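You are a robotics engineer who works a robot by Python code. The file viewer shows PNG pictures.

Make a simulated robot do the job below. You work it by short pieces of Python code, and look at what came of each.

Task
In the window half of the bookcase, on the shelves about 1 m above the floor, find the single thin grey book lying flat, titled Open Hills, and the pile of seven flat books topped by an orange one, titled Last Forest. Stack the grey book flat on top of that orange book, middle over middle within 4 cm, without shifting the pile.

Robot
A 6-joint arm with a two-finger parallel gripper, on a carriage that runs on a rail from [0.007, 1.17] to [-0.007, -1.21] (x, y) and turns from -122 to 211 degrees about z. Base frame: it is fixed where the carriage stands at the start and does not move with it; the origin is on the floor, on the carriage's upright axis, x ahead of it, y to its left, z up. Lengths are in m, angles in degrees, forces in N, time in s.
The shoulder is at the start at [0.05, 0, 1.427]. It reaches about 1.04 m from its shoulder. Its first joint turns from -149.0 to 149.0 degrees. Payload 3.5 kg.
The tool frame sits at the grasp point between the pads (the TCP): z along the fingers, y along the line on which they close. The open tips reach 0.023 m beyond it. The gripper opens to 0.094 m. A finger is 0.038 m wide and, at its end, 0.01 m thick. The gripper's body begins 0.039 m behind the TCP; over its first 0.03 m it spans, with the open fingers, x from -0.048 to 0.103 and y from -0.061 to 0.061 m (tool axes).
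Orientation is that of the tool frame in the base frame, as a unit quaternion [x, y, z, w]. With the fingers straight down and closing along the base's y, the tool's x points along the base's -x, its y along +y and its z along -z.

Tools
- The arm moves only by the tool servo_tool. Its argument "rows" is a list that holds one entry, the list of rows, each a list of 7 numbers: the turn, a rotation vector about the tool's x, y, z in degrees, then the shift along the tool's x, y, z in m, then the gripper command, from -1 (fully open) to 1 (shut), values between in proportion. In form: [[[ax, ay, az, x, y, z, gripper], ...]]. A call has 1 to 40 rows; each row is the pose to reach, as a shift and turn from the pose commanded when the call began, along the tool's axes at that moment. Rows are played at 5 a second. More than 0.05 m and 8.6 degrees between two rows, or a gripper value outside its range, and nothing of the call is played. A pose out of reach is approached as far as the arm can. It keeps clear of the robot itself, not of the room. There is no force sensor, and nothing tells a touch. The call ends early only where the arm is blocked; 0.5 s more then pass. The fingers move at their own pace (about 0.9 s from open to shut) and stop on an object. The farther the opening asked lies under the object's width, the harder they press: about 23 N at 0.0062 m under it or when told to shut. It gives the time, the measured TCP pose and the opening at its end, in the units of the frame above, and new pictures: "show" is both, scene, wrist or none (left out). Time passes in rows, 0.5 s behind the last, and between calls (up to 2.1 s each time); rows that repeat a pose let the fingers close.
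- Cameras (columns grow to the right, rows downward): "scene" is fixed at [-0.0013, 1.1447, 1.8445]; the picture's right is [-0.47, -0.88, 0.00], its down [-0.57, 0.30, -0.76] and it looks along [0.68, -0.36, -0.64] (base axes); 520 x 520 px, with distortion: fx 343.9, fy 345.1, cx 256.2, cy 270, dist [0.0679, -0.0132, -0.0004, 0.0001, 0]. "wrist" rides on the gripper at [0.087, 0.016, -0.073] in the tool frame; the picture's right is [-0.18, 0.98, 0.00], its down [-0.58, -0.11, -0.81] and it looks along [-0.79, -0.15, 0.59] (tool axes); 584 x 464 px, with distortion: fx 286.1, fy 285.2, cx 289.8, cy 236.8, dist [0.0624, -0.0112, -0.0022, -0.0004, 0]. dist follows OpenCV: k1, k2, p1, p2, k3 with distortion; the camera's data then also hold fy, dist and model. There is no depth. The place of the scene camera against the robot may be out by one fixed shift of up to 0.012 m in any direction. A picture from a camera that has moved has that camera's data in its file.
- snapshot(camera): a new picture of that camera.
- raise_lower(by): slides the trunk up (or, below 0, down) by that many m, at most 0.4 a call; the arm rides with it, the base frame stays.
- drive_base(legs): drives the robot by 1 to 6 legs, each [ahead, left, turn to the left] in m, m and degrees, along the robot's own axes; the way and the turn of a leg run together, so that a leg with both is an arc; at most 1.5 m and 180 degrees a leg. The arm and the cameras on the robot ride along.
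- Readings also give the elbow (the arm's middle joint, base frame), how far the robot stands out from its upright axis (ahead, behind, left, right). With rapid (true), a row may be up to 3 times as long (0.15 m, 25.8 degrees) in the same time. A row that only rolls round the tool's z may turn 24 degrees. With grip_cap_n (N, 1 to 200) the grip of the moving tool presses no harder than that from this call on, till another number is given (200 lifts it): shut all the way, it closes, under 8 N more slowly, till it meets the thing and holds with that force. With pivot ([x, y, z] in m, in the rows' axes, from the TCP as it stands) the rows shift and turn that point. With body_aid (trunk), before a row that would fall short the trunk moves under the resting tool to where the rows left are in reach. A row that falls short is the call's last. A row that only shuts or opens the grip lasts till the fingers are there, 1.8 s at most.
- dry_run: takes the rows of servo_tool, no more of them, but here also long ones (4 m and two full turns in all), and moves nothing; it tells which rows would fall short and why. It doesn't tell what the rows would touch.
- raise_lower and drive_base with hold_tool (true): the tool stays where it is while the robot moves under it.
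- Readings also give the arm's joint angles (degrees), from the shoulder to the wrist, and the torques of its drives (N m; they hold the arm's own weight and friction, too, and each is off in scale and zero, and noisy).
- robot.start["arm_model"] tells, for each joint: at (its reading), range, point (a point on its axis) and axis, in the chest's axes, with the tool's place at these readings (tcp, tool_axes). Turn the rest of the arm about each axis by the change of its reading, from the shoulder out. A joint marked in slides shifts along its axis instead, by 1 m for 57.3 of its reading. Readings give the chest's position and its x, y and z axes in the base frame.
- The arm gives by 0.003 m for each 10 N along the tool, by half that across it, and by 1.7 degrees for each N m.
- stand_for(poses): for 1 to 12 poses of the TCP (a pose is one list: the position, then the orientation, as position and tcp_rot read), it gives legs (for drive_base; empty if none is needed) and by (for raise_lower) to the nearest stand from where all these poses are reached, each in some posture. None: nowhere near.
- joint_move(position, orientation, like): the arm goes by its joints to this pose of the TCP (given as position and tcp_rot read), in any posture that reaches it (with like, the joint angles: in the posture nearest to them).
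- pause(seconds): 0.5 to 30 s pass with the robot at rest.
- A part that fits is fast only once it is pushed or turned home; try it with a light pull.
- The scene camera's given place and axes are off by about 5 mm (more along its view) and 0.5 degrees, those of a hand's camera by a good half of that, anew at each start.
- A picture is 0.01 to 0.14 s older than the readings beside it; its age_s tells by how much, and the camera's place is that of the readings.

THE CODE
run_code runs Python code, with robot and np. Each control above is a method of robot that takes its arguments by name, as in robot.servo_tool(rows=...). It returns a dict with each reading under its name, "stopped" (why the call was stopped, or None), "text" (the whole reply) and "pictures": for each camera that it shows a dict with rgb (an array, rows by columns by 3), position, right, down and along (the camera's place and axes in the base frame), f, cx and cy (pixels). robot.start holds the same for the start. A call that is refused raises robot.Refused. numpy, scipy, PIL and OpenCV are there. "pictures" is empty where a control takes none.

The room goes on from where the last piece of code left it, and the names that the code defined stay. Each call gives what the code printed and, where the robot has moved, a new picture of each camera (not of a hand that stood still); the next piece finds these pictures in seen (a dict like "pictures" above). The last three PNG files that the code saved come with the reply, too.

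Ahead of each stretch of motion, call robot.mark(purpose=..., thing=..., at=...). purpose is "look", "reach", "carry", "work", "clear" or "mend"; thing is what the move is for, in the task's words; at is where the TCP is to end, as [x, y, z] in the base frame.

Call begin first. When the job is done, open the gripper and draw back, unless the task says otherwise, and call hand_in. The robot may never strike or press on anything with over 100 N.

Request:
begin()

```text
The code runs in /workdir/runs/start0.
time: 0.0
position: [0.5583, 0.088, 1.2553]
tcp_rot: [0.0, 1.0, 0.0, 0.001]
width: 0.0939
joint angles: [-9.9, 0.0, 3.3, 3.3, 0.0, -90.0, 9.9]
joint torques: [-0.11, 0.0, 0.17, -0.05, 0.0, -0.03, -0.01]
elbow: [0.4588, 0.0715, 1.4277]
trunk travel left (down, up): [-0.952, 0.018]
robot x, y, heading: [0.0017, 0.0015, -0.1]
stands out: [0.606, 0.287, 1.381, 1.42]
chest position: [-0.0002, -0.0006, 1.4271]
chest axes: [[1.0, 0.0, 0.0], [0.0, 1.0, 0.0], [0.0, 0.0, 1.0]]
at 0 s; pictures: scene, wrist
```

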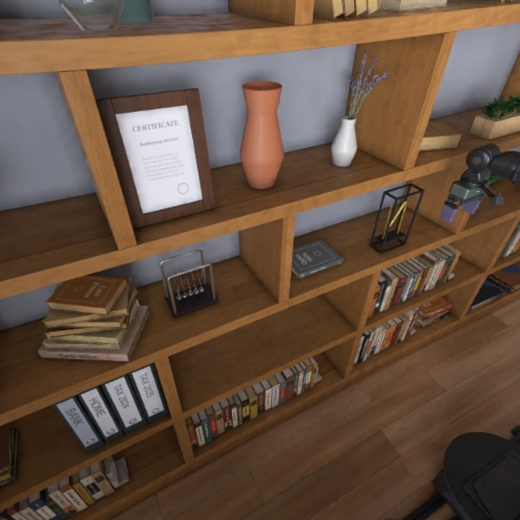

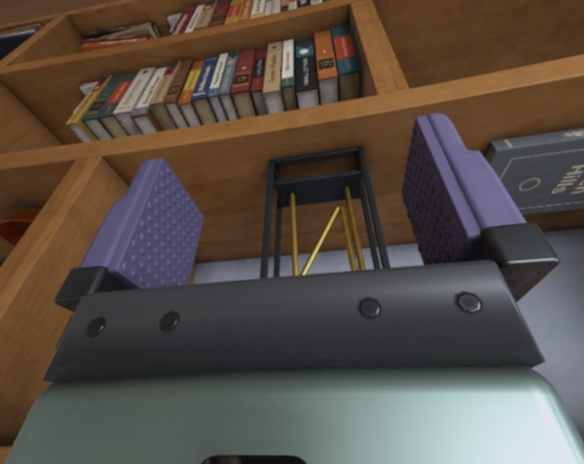

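```python
import numpy as np, cv2
from PIL import Image
s=robot.start
for k,v in s.items():
    if k!='pictures': print(k,':',v)
for c,p in s['pictures'].items():
    print(c,{k:v for k,v in p.items() if k!='rgb'})
im=s['pictures']['scene']['rgb']
Image.fromarray(im).resize((1560,1560),Image.LANCZOS).save('s0.png')
Image.fromarray(s['pictures']['wrist']['rgb']).resize((1168,928),Image.LANCZOS).save('w0.png')
```

```text
stopped : None
text : time: 0.0
position: [0.5583, 0.088, 1.2553]
tcp_rot: [0.0, 1.0, 0.0, 0.001]
width: 0.0939
joint angles: [-9.9, 0.0, 3.3, 3.3, 0.0, -90.0, 9.9]
joint torques: [-0.11, 0.0, 0.17, -0.05, 0.0, -0.03, -0.01]
elbow: [0.4588, 0.0715, 1.4277]
trunk travel left (down, up): [-0.952, 0.018]
robot x, y, heading: [0.0017, 0.0015, -0.1]
stands out: [0.606, 0.287, 1.381, 1.42]
chest position: [-0.0002, -0.0006, 1.4271]
chest axes: [[1.0, 0.0, 0.0], [0.0, 1.0, 0.0], [0.0, 0.0, 1.0]]
time : 0.0
position : [0.5583, 0.088, 1.2553]
tcp_rot : [0.0, 1.0, 0.0, 0.001]
width : 0.0939
joint angles : [-9.9, 0.0, 3.3, 3.3, 0.0, -90.0, 9.9]
joint torques : [-0.11, 0.0, 0.17, -0.05, 0.0, -0.03, -0.01]
elbow : [0.4588, 0.0715, 1.4277]
trunk travel left (down, up) : [-0.952, 0.018]
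robot x, y, heading : [0.0017, 0.0015, -0.1]
stands out : [0.606, 0.287, 1.381, 1.42]
chest position : [-0.0002, -0.0006, 1.4271]
chest axes : [[1.0, 0.0, 0.0], [0.0, 1.0, 0.0], [0.0, 0.0, 1.0]]
arm_model : {'at': [-9.89, 0.0, 3.32, 3.32, 0.0, -90.0, 9.88], 'range': [[-147.0, 147.0], [0.0, 0.0], [0.0, 14.0], [0.0, 14.0], [-164.0, 164.0], [-115.0, 115.0], [-172.0, 172.0]], 'point': [[0.05, 0.0, -0.11], [0.05, 0.0, 0.0], [0.383, 0.058, 0.0], [0.4599, 0.0714, 0.0], [0.4599, 0.0714, 0.0], [0.5584, 0.0886, 0.0], [0.5584, 0.0886, -0.065]], 'axis': [[0.0, 0.0, -1.0], [0.0, 0.0, 0.0], [0.9852, 0.1717, 0.0], [0.9852, 0.1717, 0.0], [0.9852, 0.1717, 0.0], [0.1717, -0.9851, 0.0001], [0.0, -0.0001, -1.0]], 'slides': [False, False, True, True, False, False, False], 'tcp': [0.5584, 0.0886, -0.172], 'tool_axes': [[-1.0, -0.0001, 0.0], [-0.0001, 1.0, -0.0001], [0.0, -0.0001, -1.0]]}
scene {'position': array([-1.3000e-03,  1.1447e+00,  1.8445e+00]), 'right': array([-0.4684, -0.8835,  0.    ]), 'down': array([-0.5696,  0.302 , -0.7645]), 'along': array([ 0.6754, -0.3581, -0.6447]), 'f': 343.9, 'cx': 256.2, 'cy': 270.0, 'fy': 345.1, 'dist': array([ 0.0679, -0.0132, -0.0004,  0.0001,  0.    ]), 'model': 'radial', 'age_s': 0.139}
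wrist {'position': array([0.4707, 0.1044, 1.3305]), 'right': array([ 1.841e-01,  9.829e-01, -2.000e-04]), 'down': array([ 0.5813, -0.1088,  0.8064]), 'along': array([ 0.7926, -0.1486, -0.5914]), 'f': 286.1, 'cx': 289.8, 'cy': 236.8, 'fy': 285.2, 'dist': array([ 0.0624, -0.0112, -0.0022, -0.0004,  0.    ]), 'model': 'radial', 'age_s': 0.129}
at 0 s; pictures: s0.png, w0.png
```

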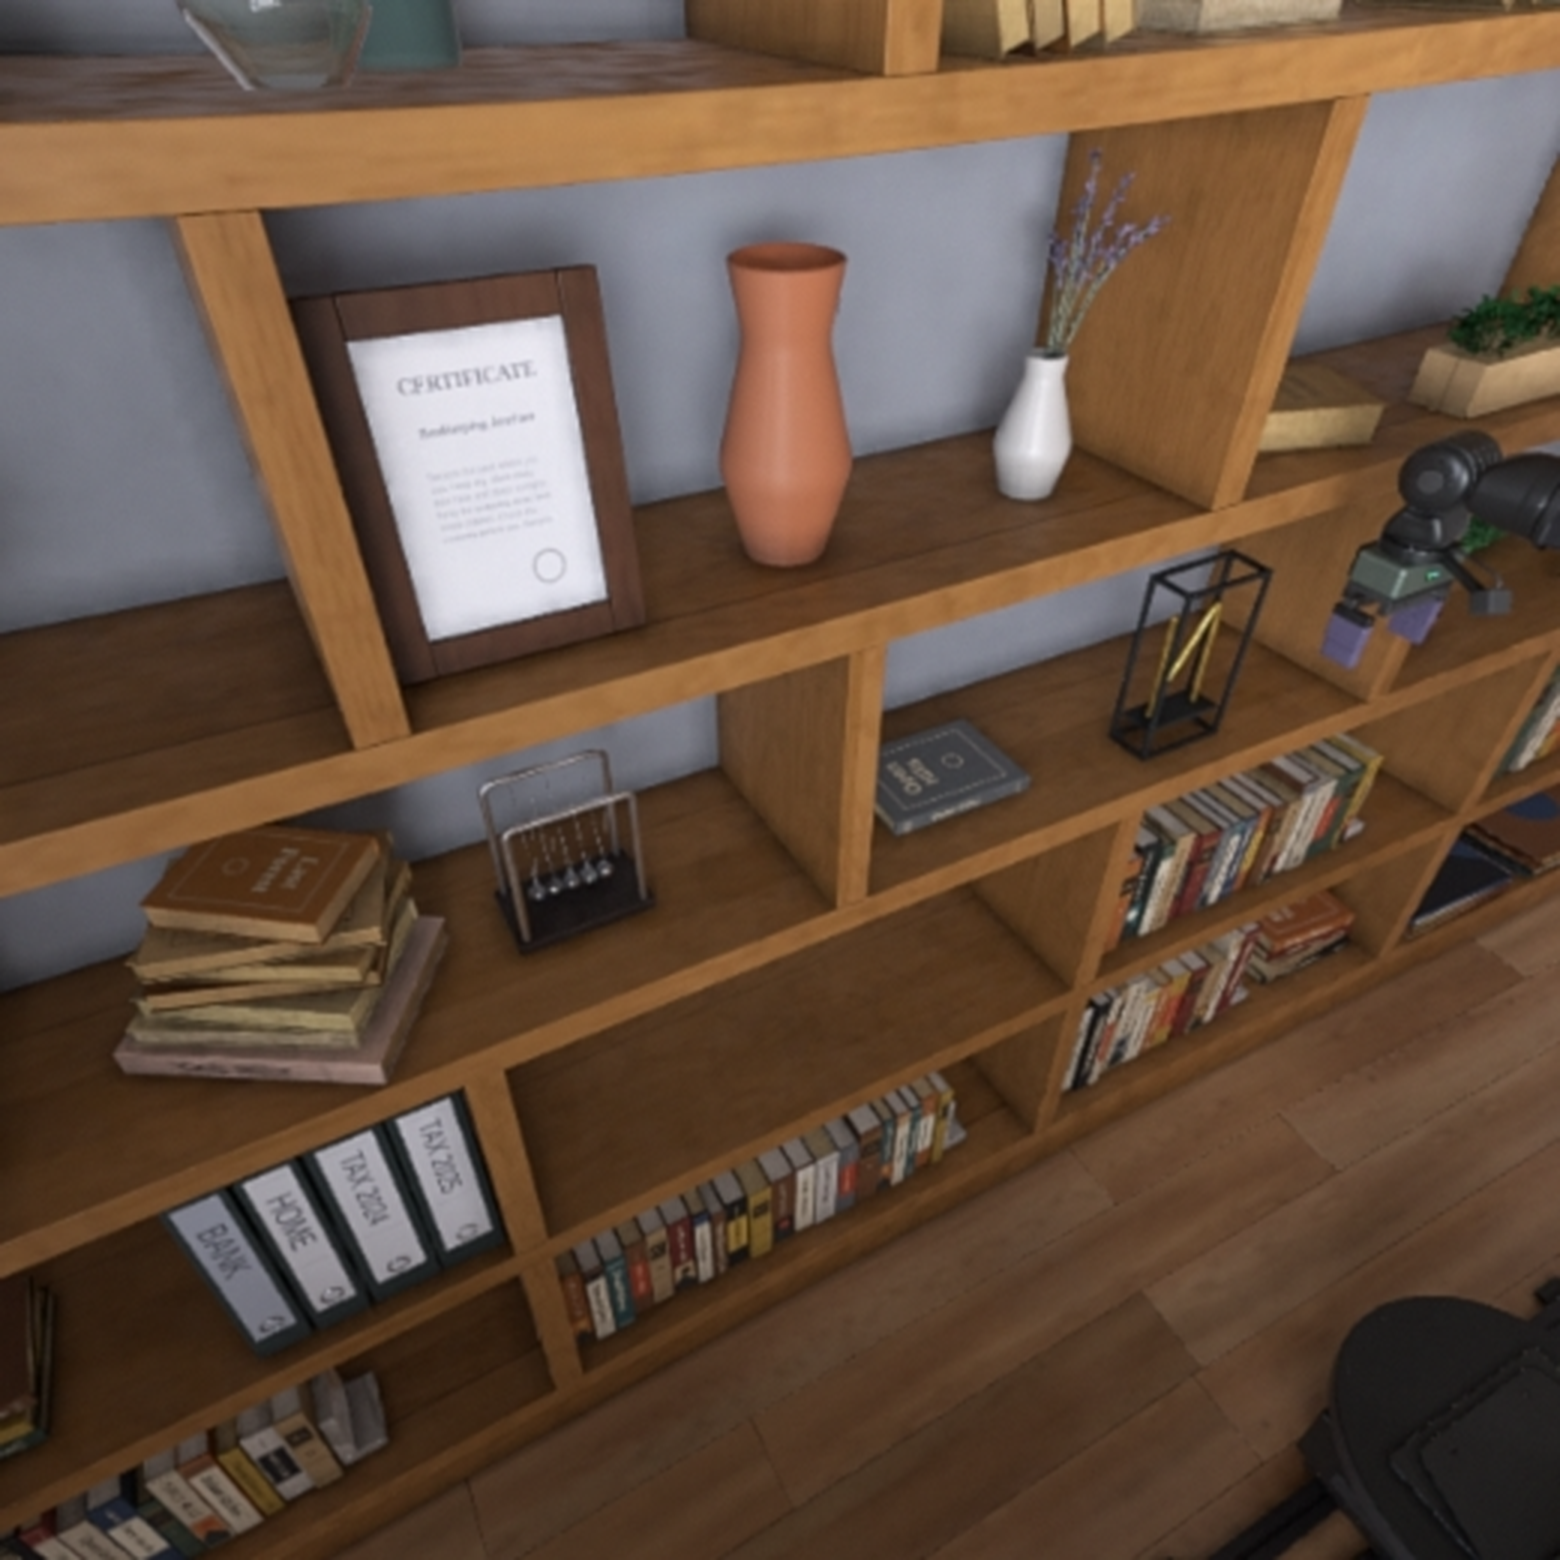

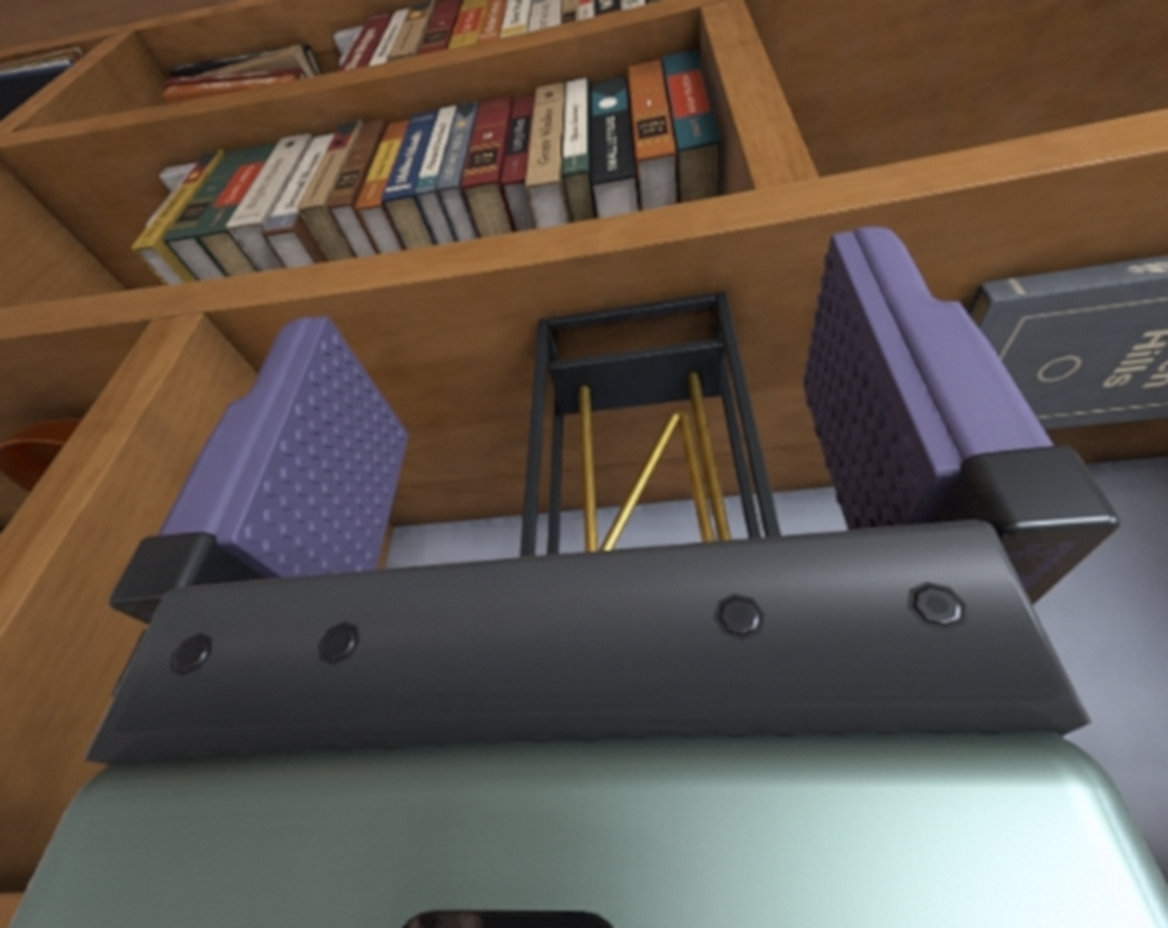

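```python
from scipy.spatial.transform import Rotation as Rot
from PIL import ImageDraw
def K(p): return np.array([[p['f'],0,p['cx']],[0,p['fy'],p['cy']],[0,0,1.]])
def RC(p):
    M=np.array([p['right'],p['down'],p['along']]).T
    u,_,vt=np.linalg.svd(M); return u@vt
def ray(p,uv):
    n=cv2.undistortPoints(np.array([[uv]],float),K(p),np.array(p['dist'],float))[0,0]
    d=RC(p)@np.array([n[0],n[1],1]); return np.array(p['position'],float),d/np.linalg.norm(d)
def proj(p,X):
    X=np.atleast_2d(np.array(X,float)); Xc=(X-p['position'])@RC(p)
    return cv2.projectPoints(Xc,np.zeros(3),np.zeros(3),K(p),np.array(p['dist'],float))[0][:,0]
def hit(p,uv,ax,val):
    o,d=ray(p,uv); return o+d*(val-o[ax])/d[ax]
def tri(*obs):
    A=np.zeros((3,3));b=np.zeros(3);R=[]
    for p,uv in obs:
        o,d=ray(p,uv);M=np.eye(3)-np.outer(d,d);A+=M;b+=M@o;R.append((o,M))
    X=np.linalg.solve(A,b); return X.round(4),[round(float(np.linalg.norm(M@(X-o))),4) for o,M in R]
def crop(p,box,sc,name,grid=10,pts=None,gain=1.0):
    x0,y0,x1,y1=box
    a=p['rgb'] if isinstance(p,dict) else p
    a=np.clip(a.astype(float)*gain,0,255).astype(np.uint8)
    im=Image.fromarray(a).crop(box).resize(((x1-x0)*sc,(y1-y0)*sc),Image.BICUBIC)
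    d=ImageDraw.Draw(im)
    if grid:
        for x in range((x0//grid+1)*grid,x1,grid):
            X=(x-x0+.5)*sc; d.line([(X,0),(X,8)],fill=(0,255,0)); d.text((X+2,8),str(x),fill=(0,255,0))
        for y in range((y0//grid+1)*grid,y1,grid):
            Y=(y-y0+.5)*sc; d.line([(0,Y),(8,Y)],fill=(0,255,0)); d.text((10,Y-5),str(y),fill=(0,255,0))
        for x in range((x0//grid+1)*grid,x1,grid):
            for y in range((y0//grid+1)*grid,y1,grid):
                X=(x-x0+.5)*sc;Y=(y-y0+.5)*sc; d.point((X,Y),fill=(0,255,0)); d.point((X+1,Y),fill=(0,255,0))
    if pts is not None:
        for u,v in pts:
            X=(u-x0+.5)*sc;Y=(v-y0+.5)*sc; d.ellipse([X-3,Y-3,X+3,Y+3],outline=(255,0,0))
    im.save(name)
S0=s['pictures']['scene'];W0=s['pictures']['wrist']
crop(S0,(270,200,440,310),8,'a.png',gain=1.4)
crop(S0,(20,250,170,380),9,'b.png',gain=1.4)
crop(W0,(460,100,584,240),9,'c.png',gain=1.4)
```

```text
at 0 s; pictures: a.png, b.png, c.png
```

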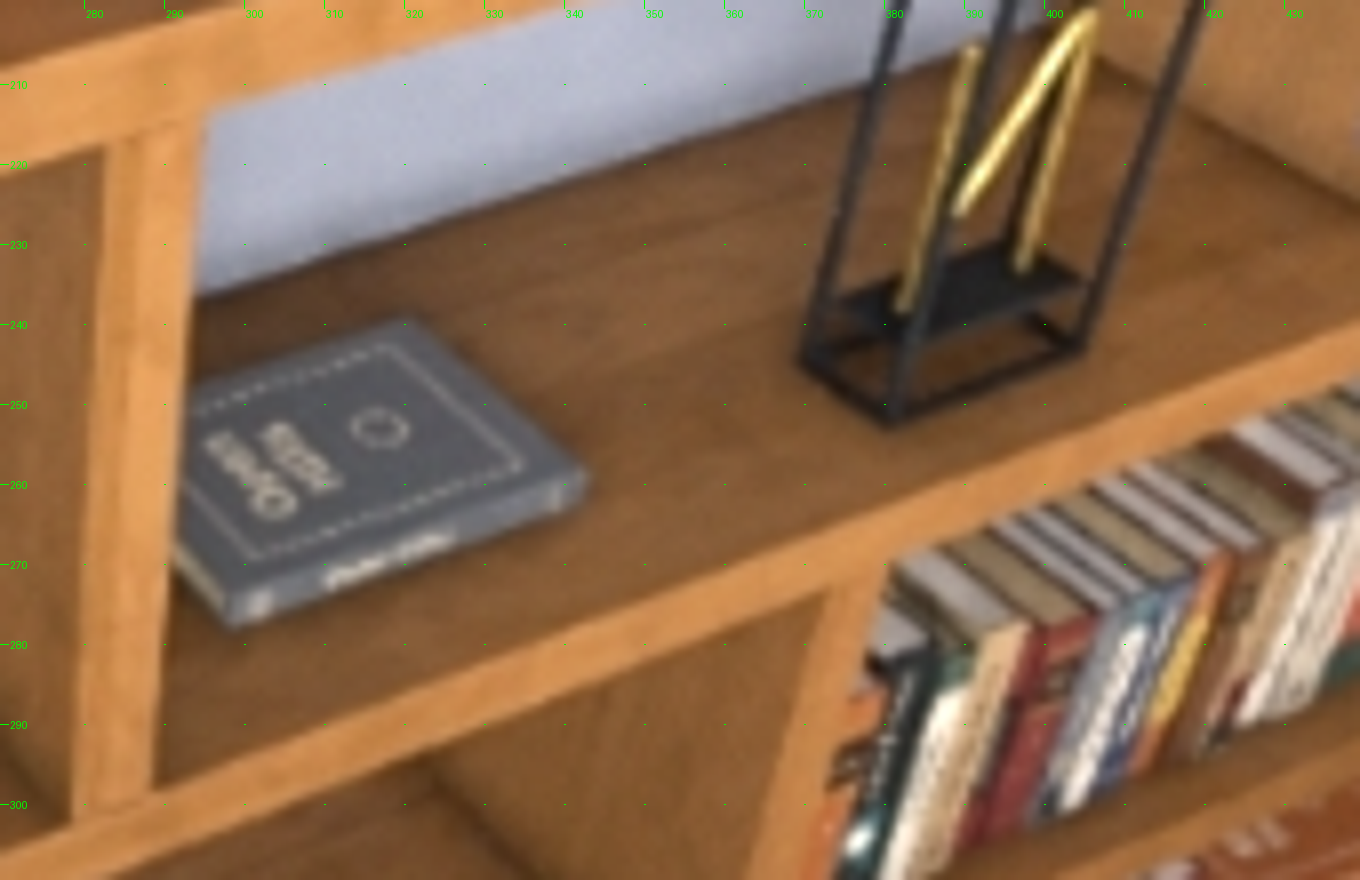

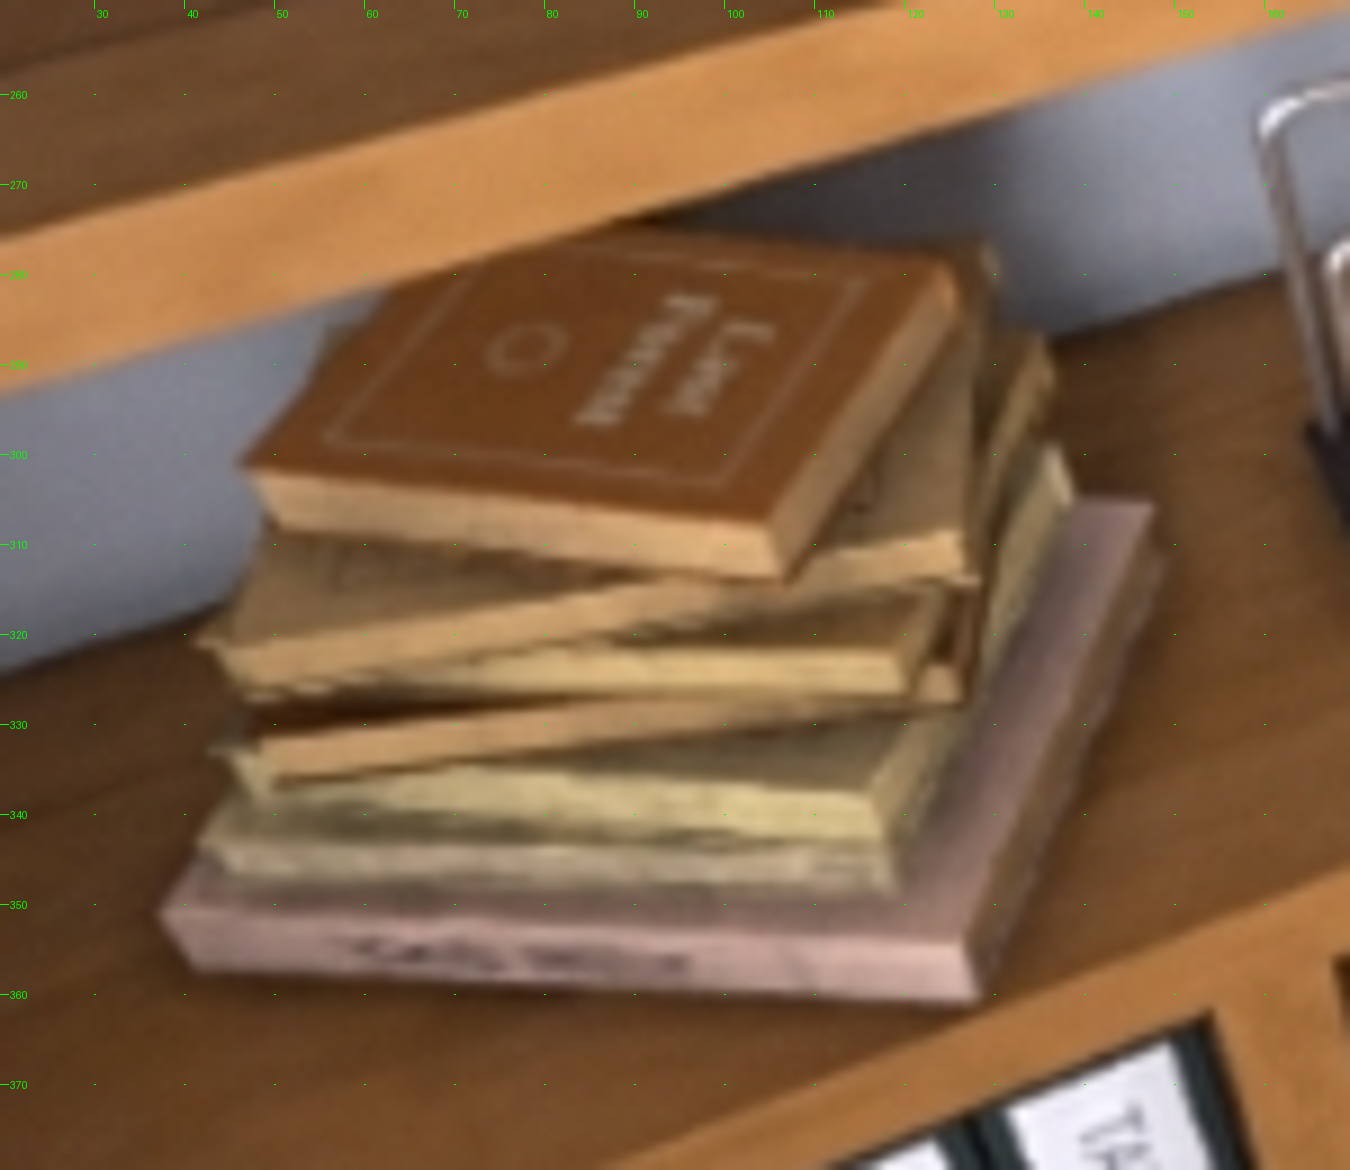

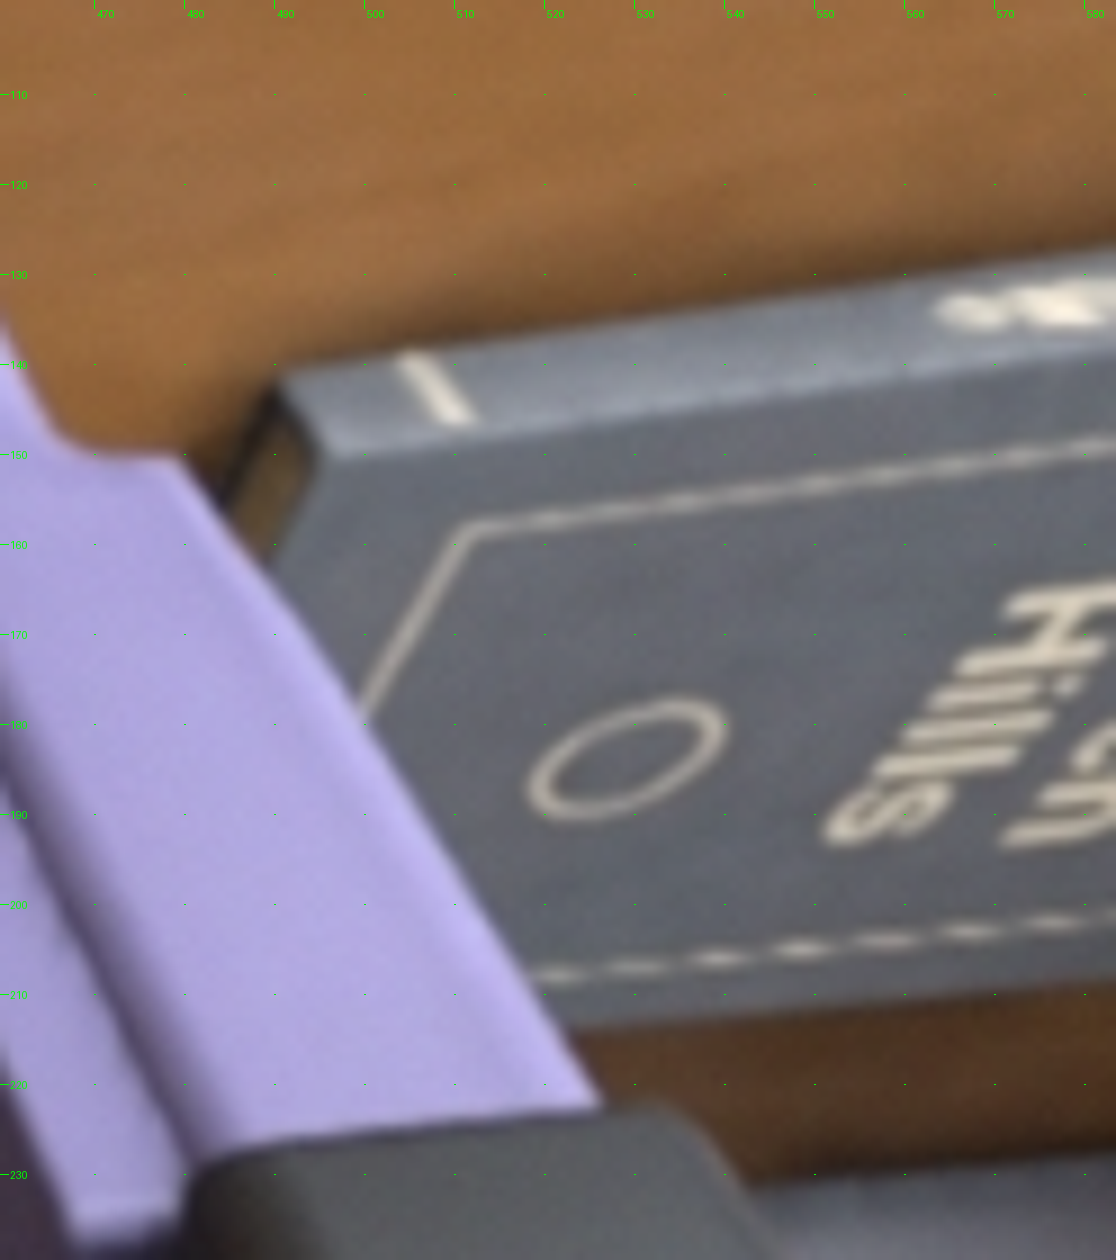

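```python
print('circle',tri((S0,(317,253)),(W0,(529.2,184))))
print('frame corner',tri((S0,(335,257.7)),(W0,(511.5,158.6))))
print('top corner',tri((S0,(342.3,258.3)),(W0,(495.7,150))))
print('bot corner',tri((S0,(341.8,262)),(W0,(489.8,141.3))))
print('orn near corner',tri((S0,(380.7,252.5)),(W0,(362,147))))
print('orn far corner',tri((S0,(405,243.5)),(W0,(270,160))))
crop(W0,(0,60,300,260),5,'a.png',grid=20,gain=1.3)
crop(W0,(284,0,584,200),5,'b.png',grid=20,gain=1.3)
crop(S0,(360,130,520,290),8,'c.png',gain=1.4)
```

```text
circle (array([0.8592, 0.4093, 0.9964]), [0.0047, 0.0047])
frame corner (array([0.8013, 0.3635, 0.9955]), [0.0048, 0.0048])
top corner (array([0.785 , 0.3391, 0.9931]), [0.0063, 0.0063])
bot corner (array([0.7841, 0.3382, 0.9744]), [0.0065, 0.0065])
orn near corner (array([0.7567, 0.1606, 0.976 ]), [0.0073, 0.0073])
orn far corner (array([0.7599, 0.0205, 0.9704]), [0.0084, 0.0084])
at 0 s; pictures: a.png, b.png, c.png
```

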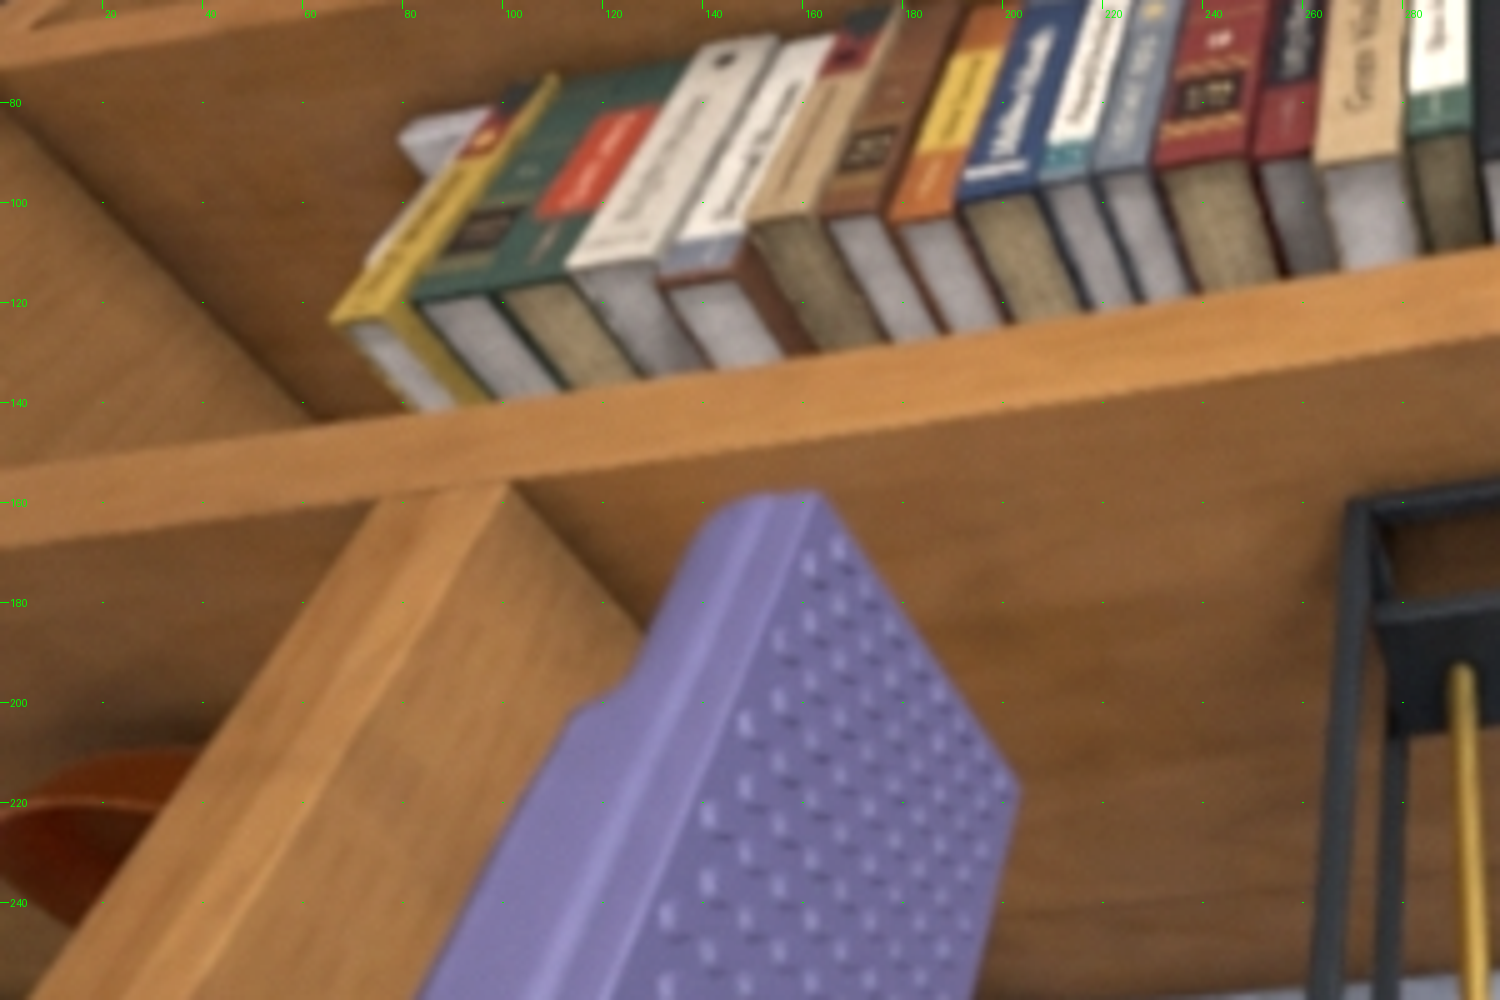

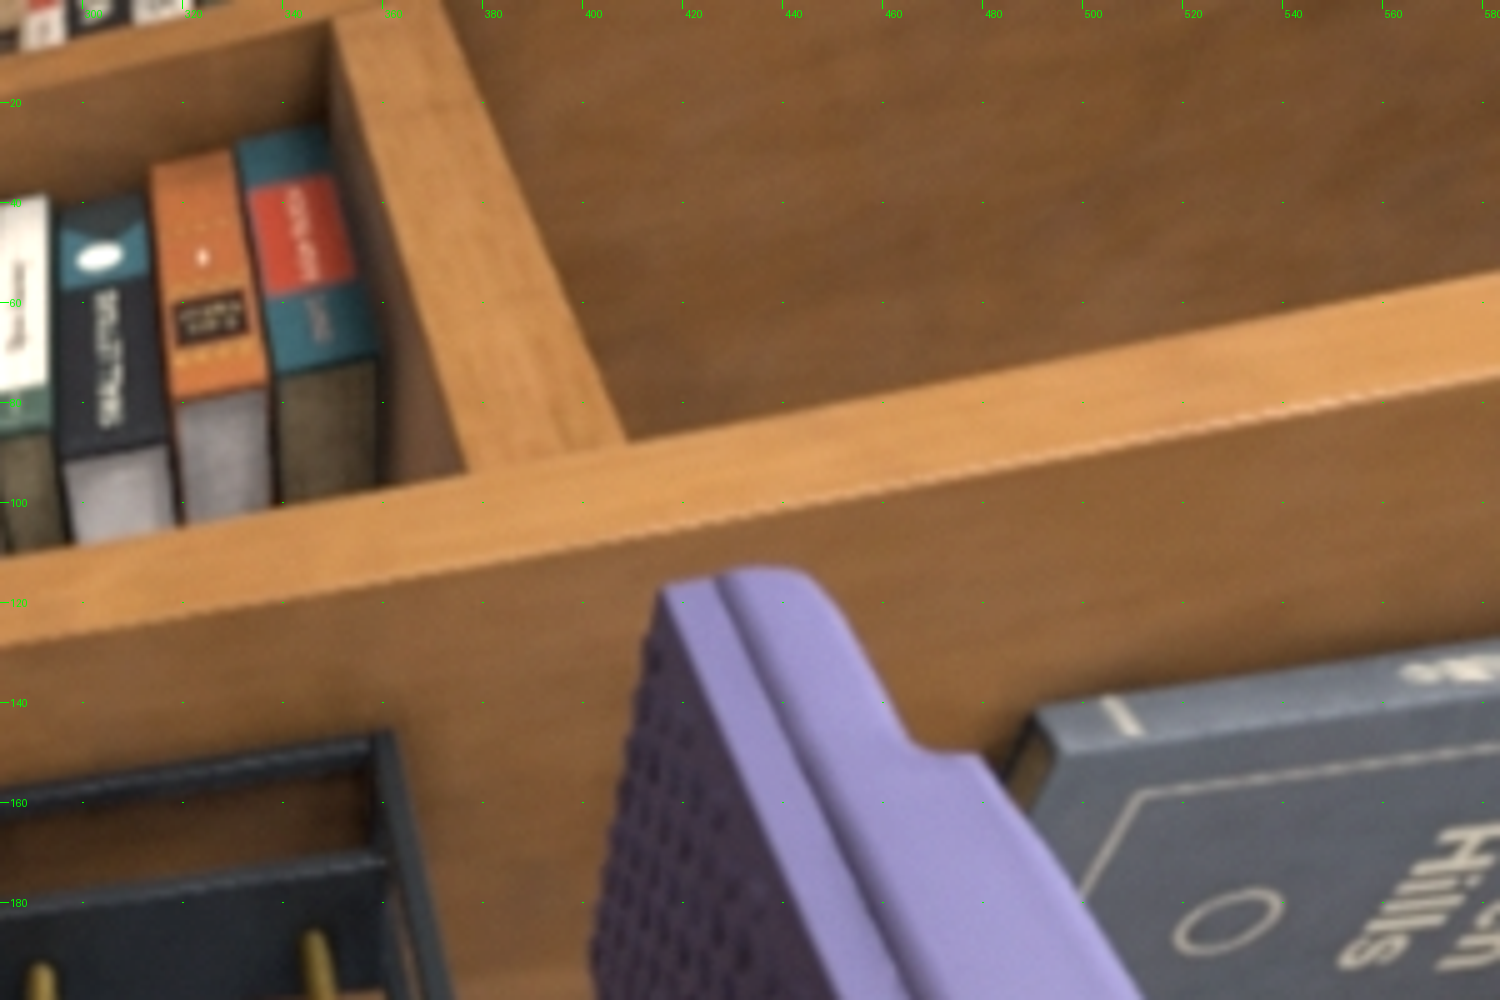

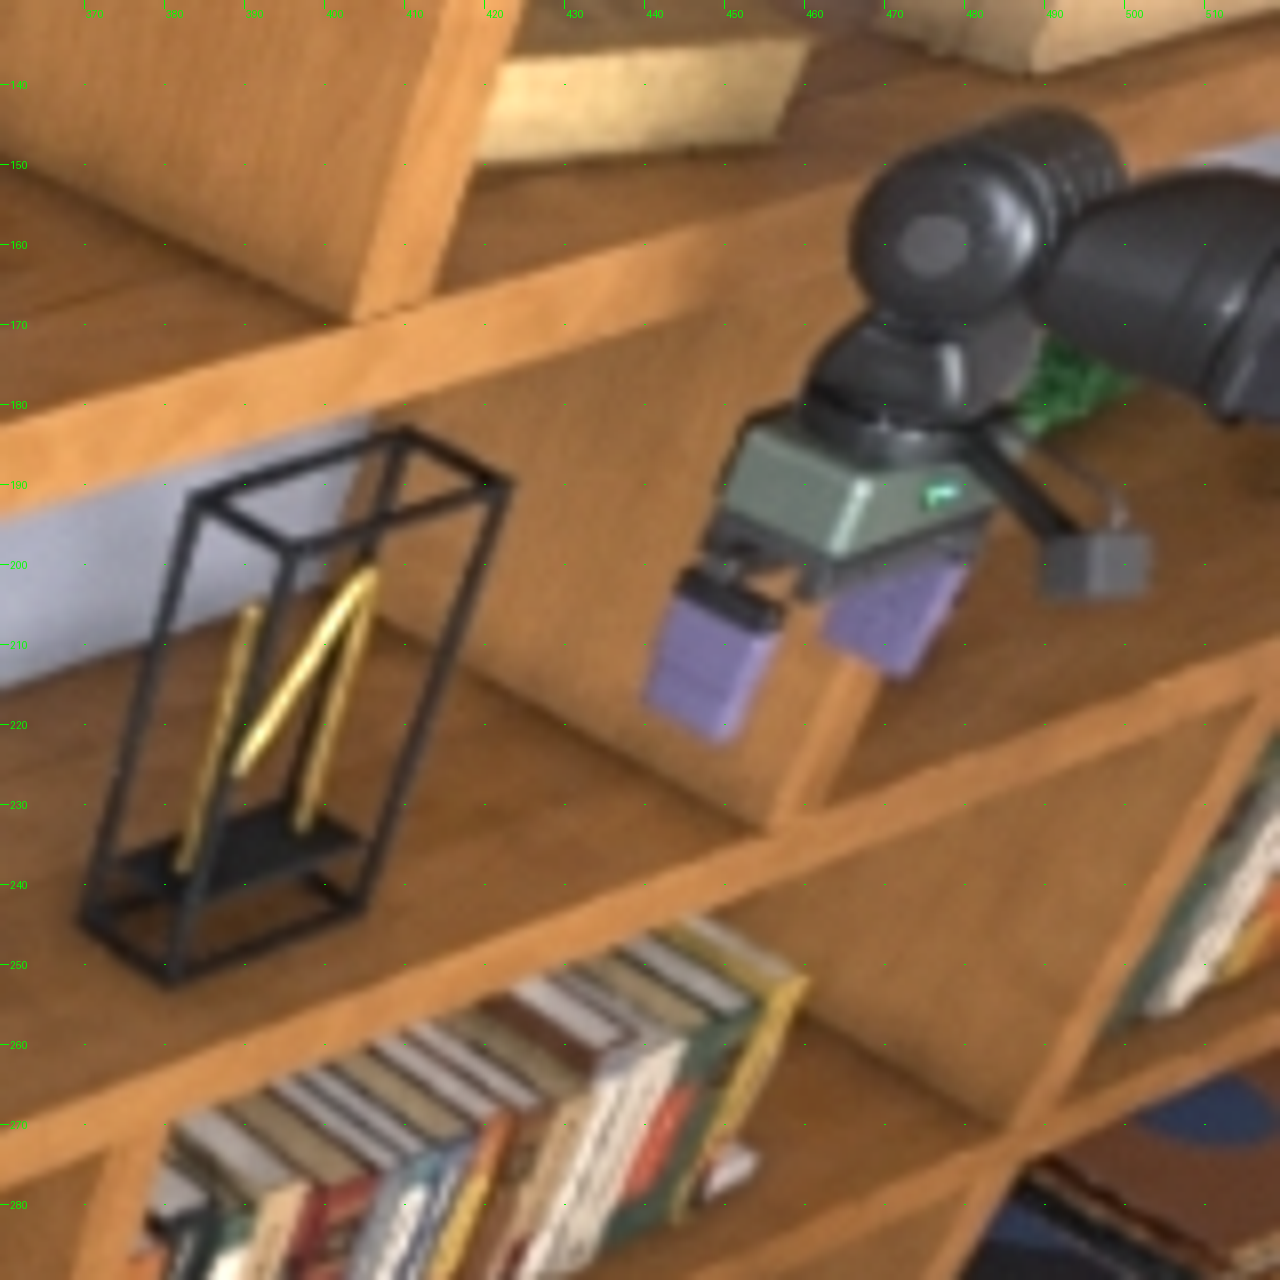

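```python
pairs={'circle':((317,253),(529.2,184)),'fc':((335,257.7),(511.5,158.6)),'tc':((342.3,258.3),(495.7,150)),'bc':((341.8,262),(489.8,141.3)),
'on':((380.9,252.7),(361.7,145.7)),'of':((405,243.5),(269.5,159.5)),'d1':((455.5,233.3),(101.5,155.7)),'d2':((462,230.5),(76,158.5)),
'l1':((372.8,273.3),(409,87.6)),'l2':((380.3,270),(378,94)),'yb':((460.3,251.7),(65.5,123.5)),'g1':((382.3,238),(346.5,186)),'g2':((397.3,233.3),(291.7,192.5))}
for k,(a,b) in pairs.items(): print(k,tri((S0,a),(W0,b)))
tp=np.array(s['position'])
P=[tp+[sx*.019,sy,-.023] for sx in(-1,1) for sy in (.057,.047,-.047,-.057)]
print(proj(S0,P).round(1)); print(proj(W0,P).round(1))
crop(S0,(420,130,520,240),12,'a.png',pts=list(proj(S0,P))+list(proj(S0,[W0['position'],tp+[0,0,.172]])),gain=1.4)
crop(W0,(0,0,584,464),2,'b.png',grid=50,pts=proj(W0,P))
crop(S0,(100,180,320,400),7,'c.png',gain=1.4)
```

```text
circle (array([0.8592, 0.4093, 0.9964]), [0.0047, 0.0047])
fc (array([0.8013, 0.3635, 0.9955]), [0.0048, 0.0048])
tc (array([0.785 , 0.3391, 0.9931]), [0.0063, 0.0063])
bc (array([0.7841, 0.3382, 0.9744]), [0.0065, 0.0065])
on (array([0.7553, 0.1603, 0.9754]), [0.0077, 0.0077])
of (array([0.7599, 0.0197, 0.9696]), [0.0088, 0.0088])
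d1 (array([ 0.7067, -0.2214,  0.9762]), [0.0105, 0.0105])
d2 (array([ 0.701 , -0.2522,  0.9842]), [0.0115, 0.0115])
l1 (array([0.7096, 0.2298, 0.9274]), [0.0078, 0.0078])
l2 (array([0.7106, 0.1889, 0.9273]), [0.0083, 0.0083])
yb (array([ 0.7392, -0.3972,  0.7949]), [0.0108, 0.0108])
g1 (array([0.792 , 0.1324, 1.0163]), [0.0075, 0.0075])
g2 (array([0.7933, 0.0478, 1.0121]), [0.007, 0.007])
[[454.2 225.2]
 [456.4 224.4]
 [476.8 216.8]
 [478.9 216.1]
 [444.  219.6]
 [446.2 218.9]
 [466.3 211.6]
 [468.4 210.9]]
[[434.6 116.4]
 [405.3 121.7]
 [171.3 159.6]
 [149.1 162.8]
 [416.2 190.9]
 [393.8 193.8]
 [209.  217.3]
 [191.1 219.4]]
at 0 s; pictures: a.png, b.png, c.png
```

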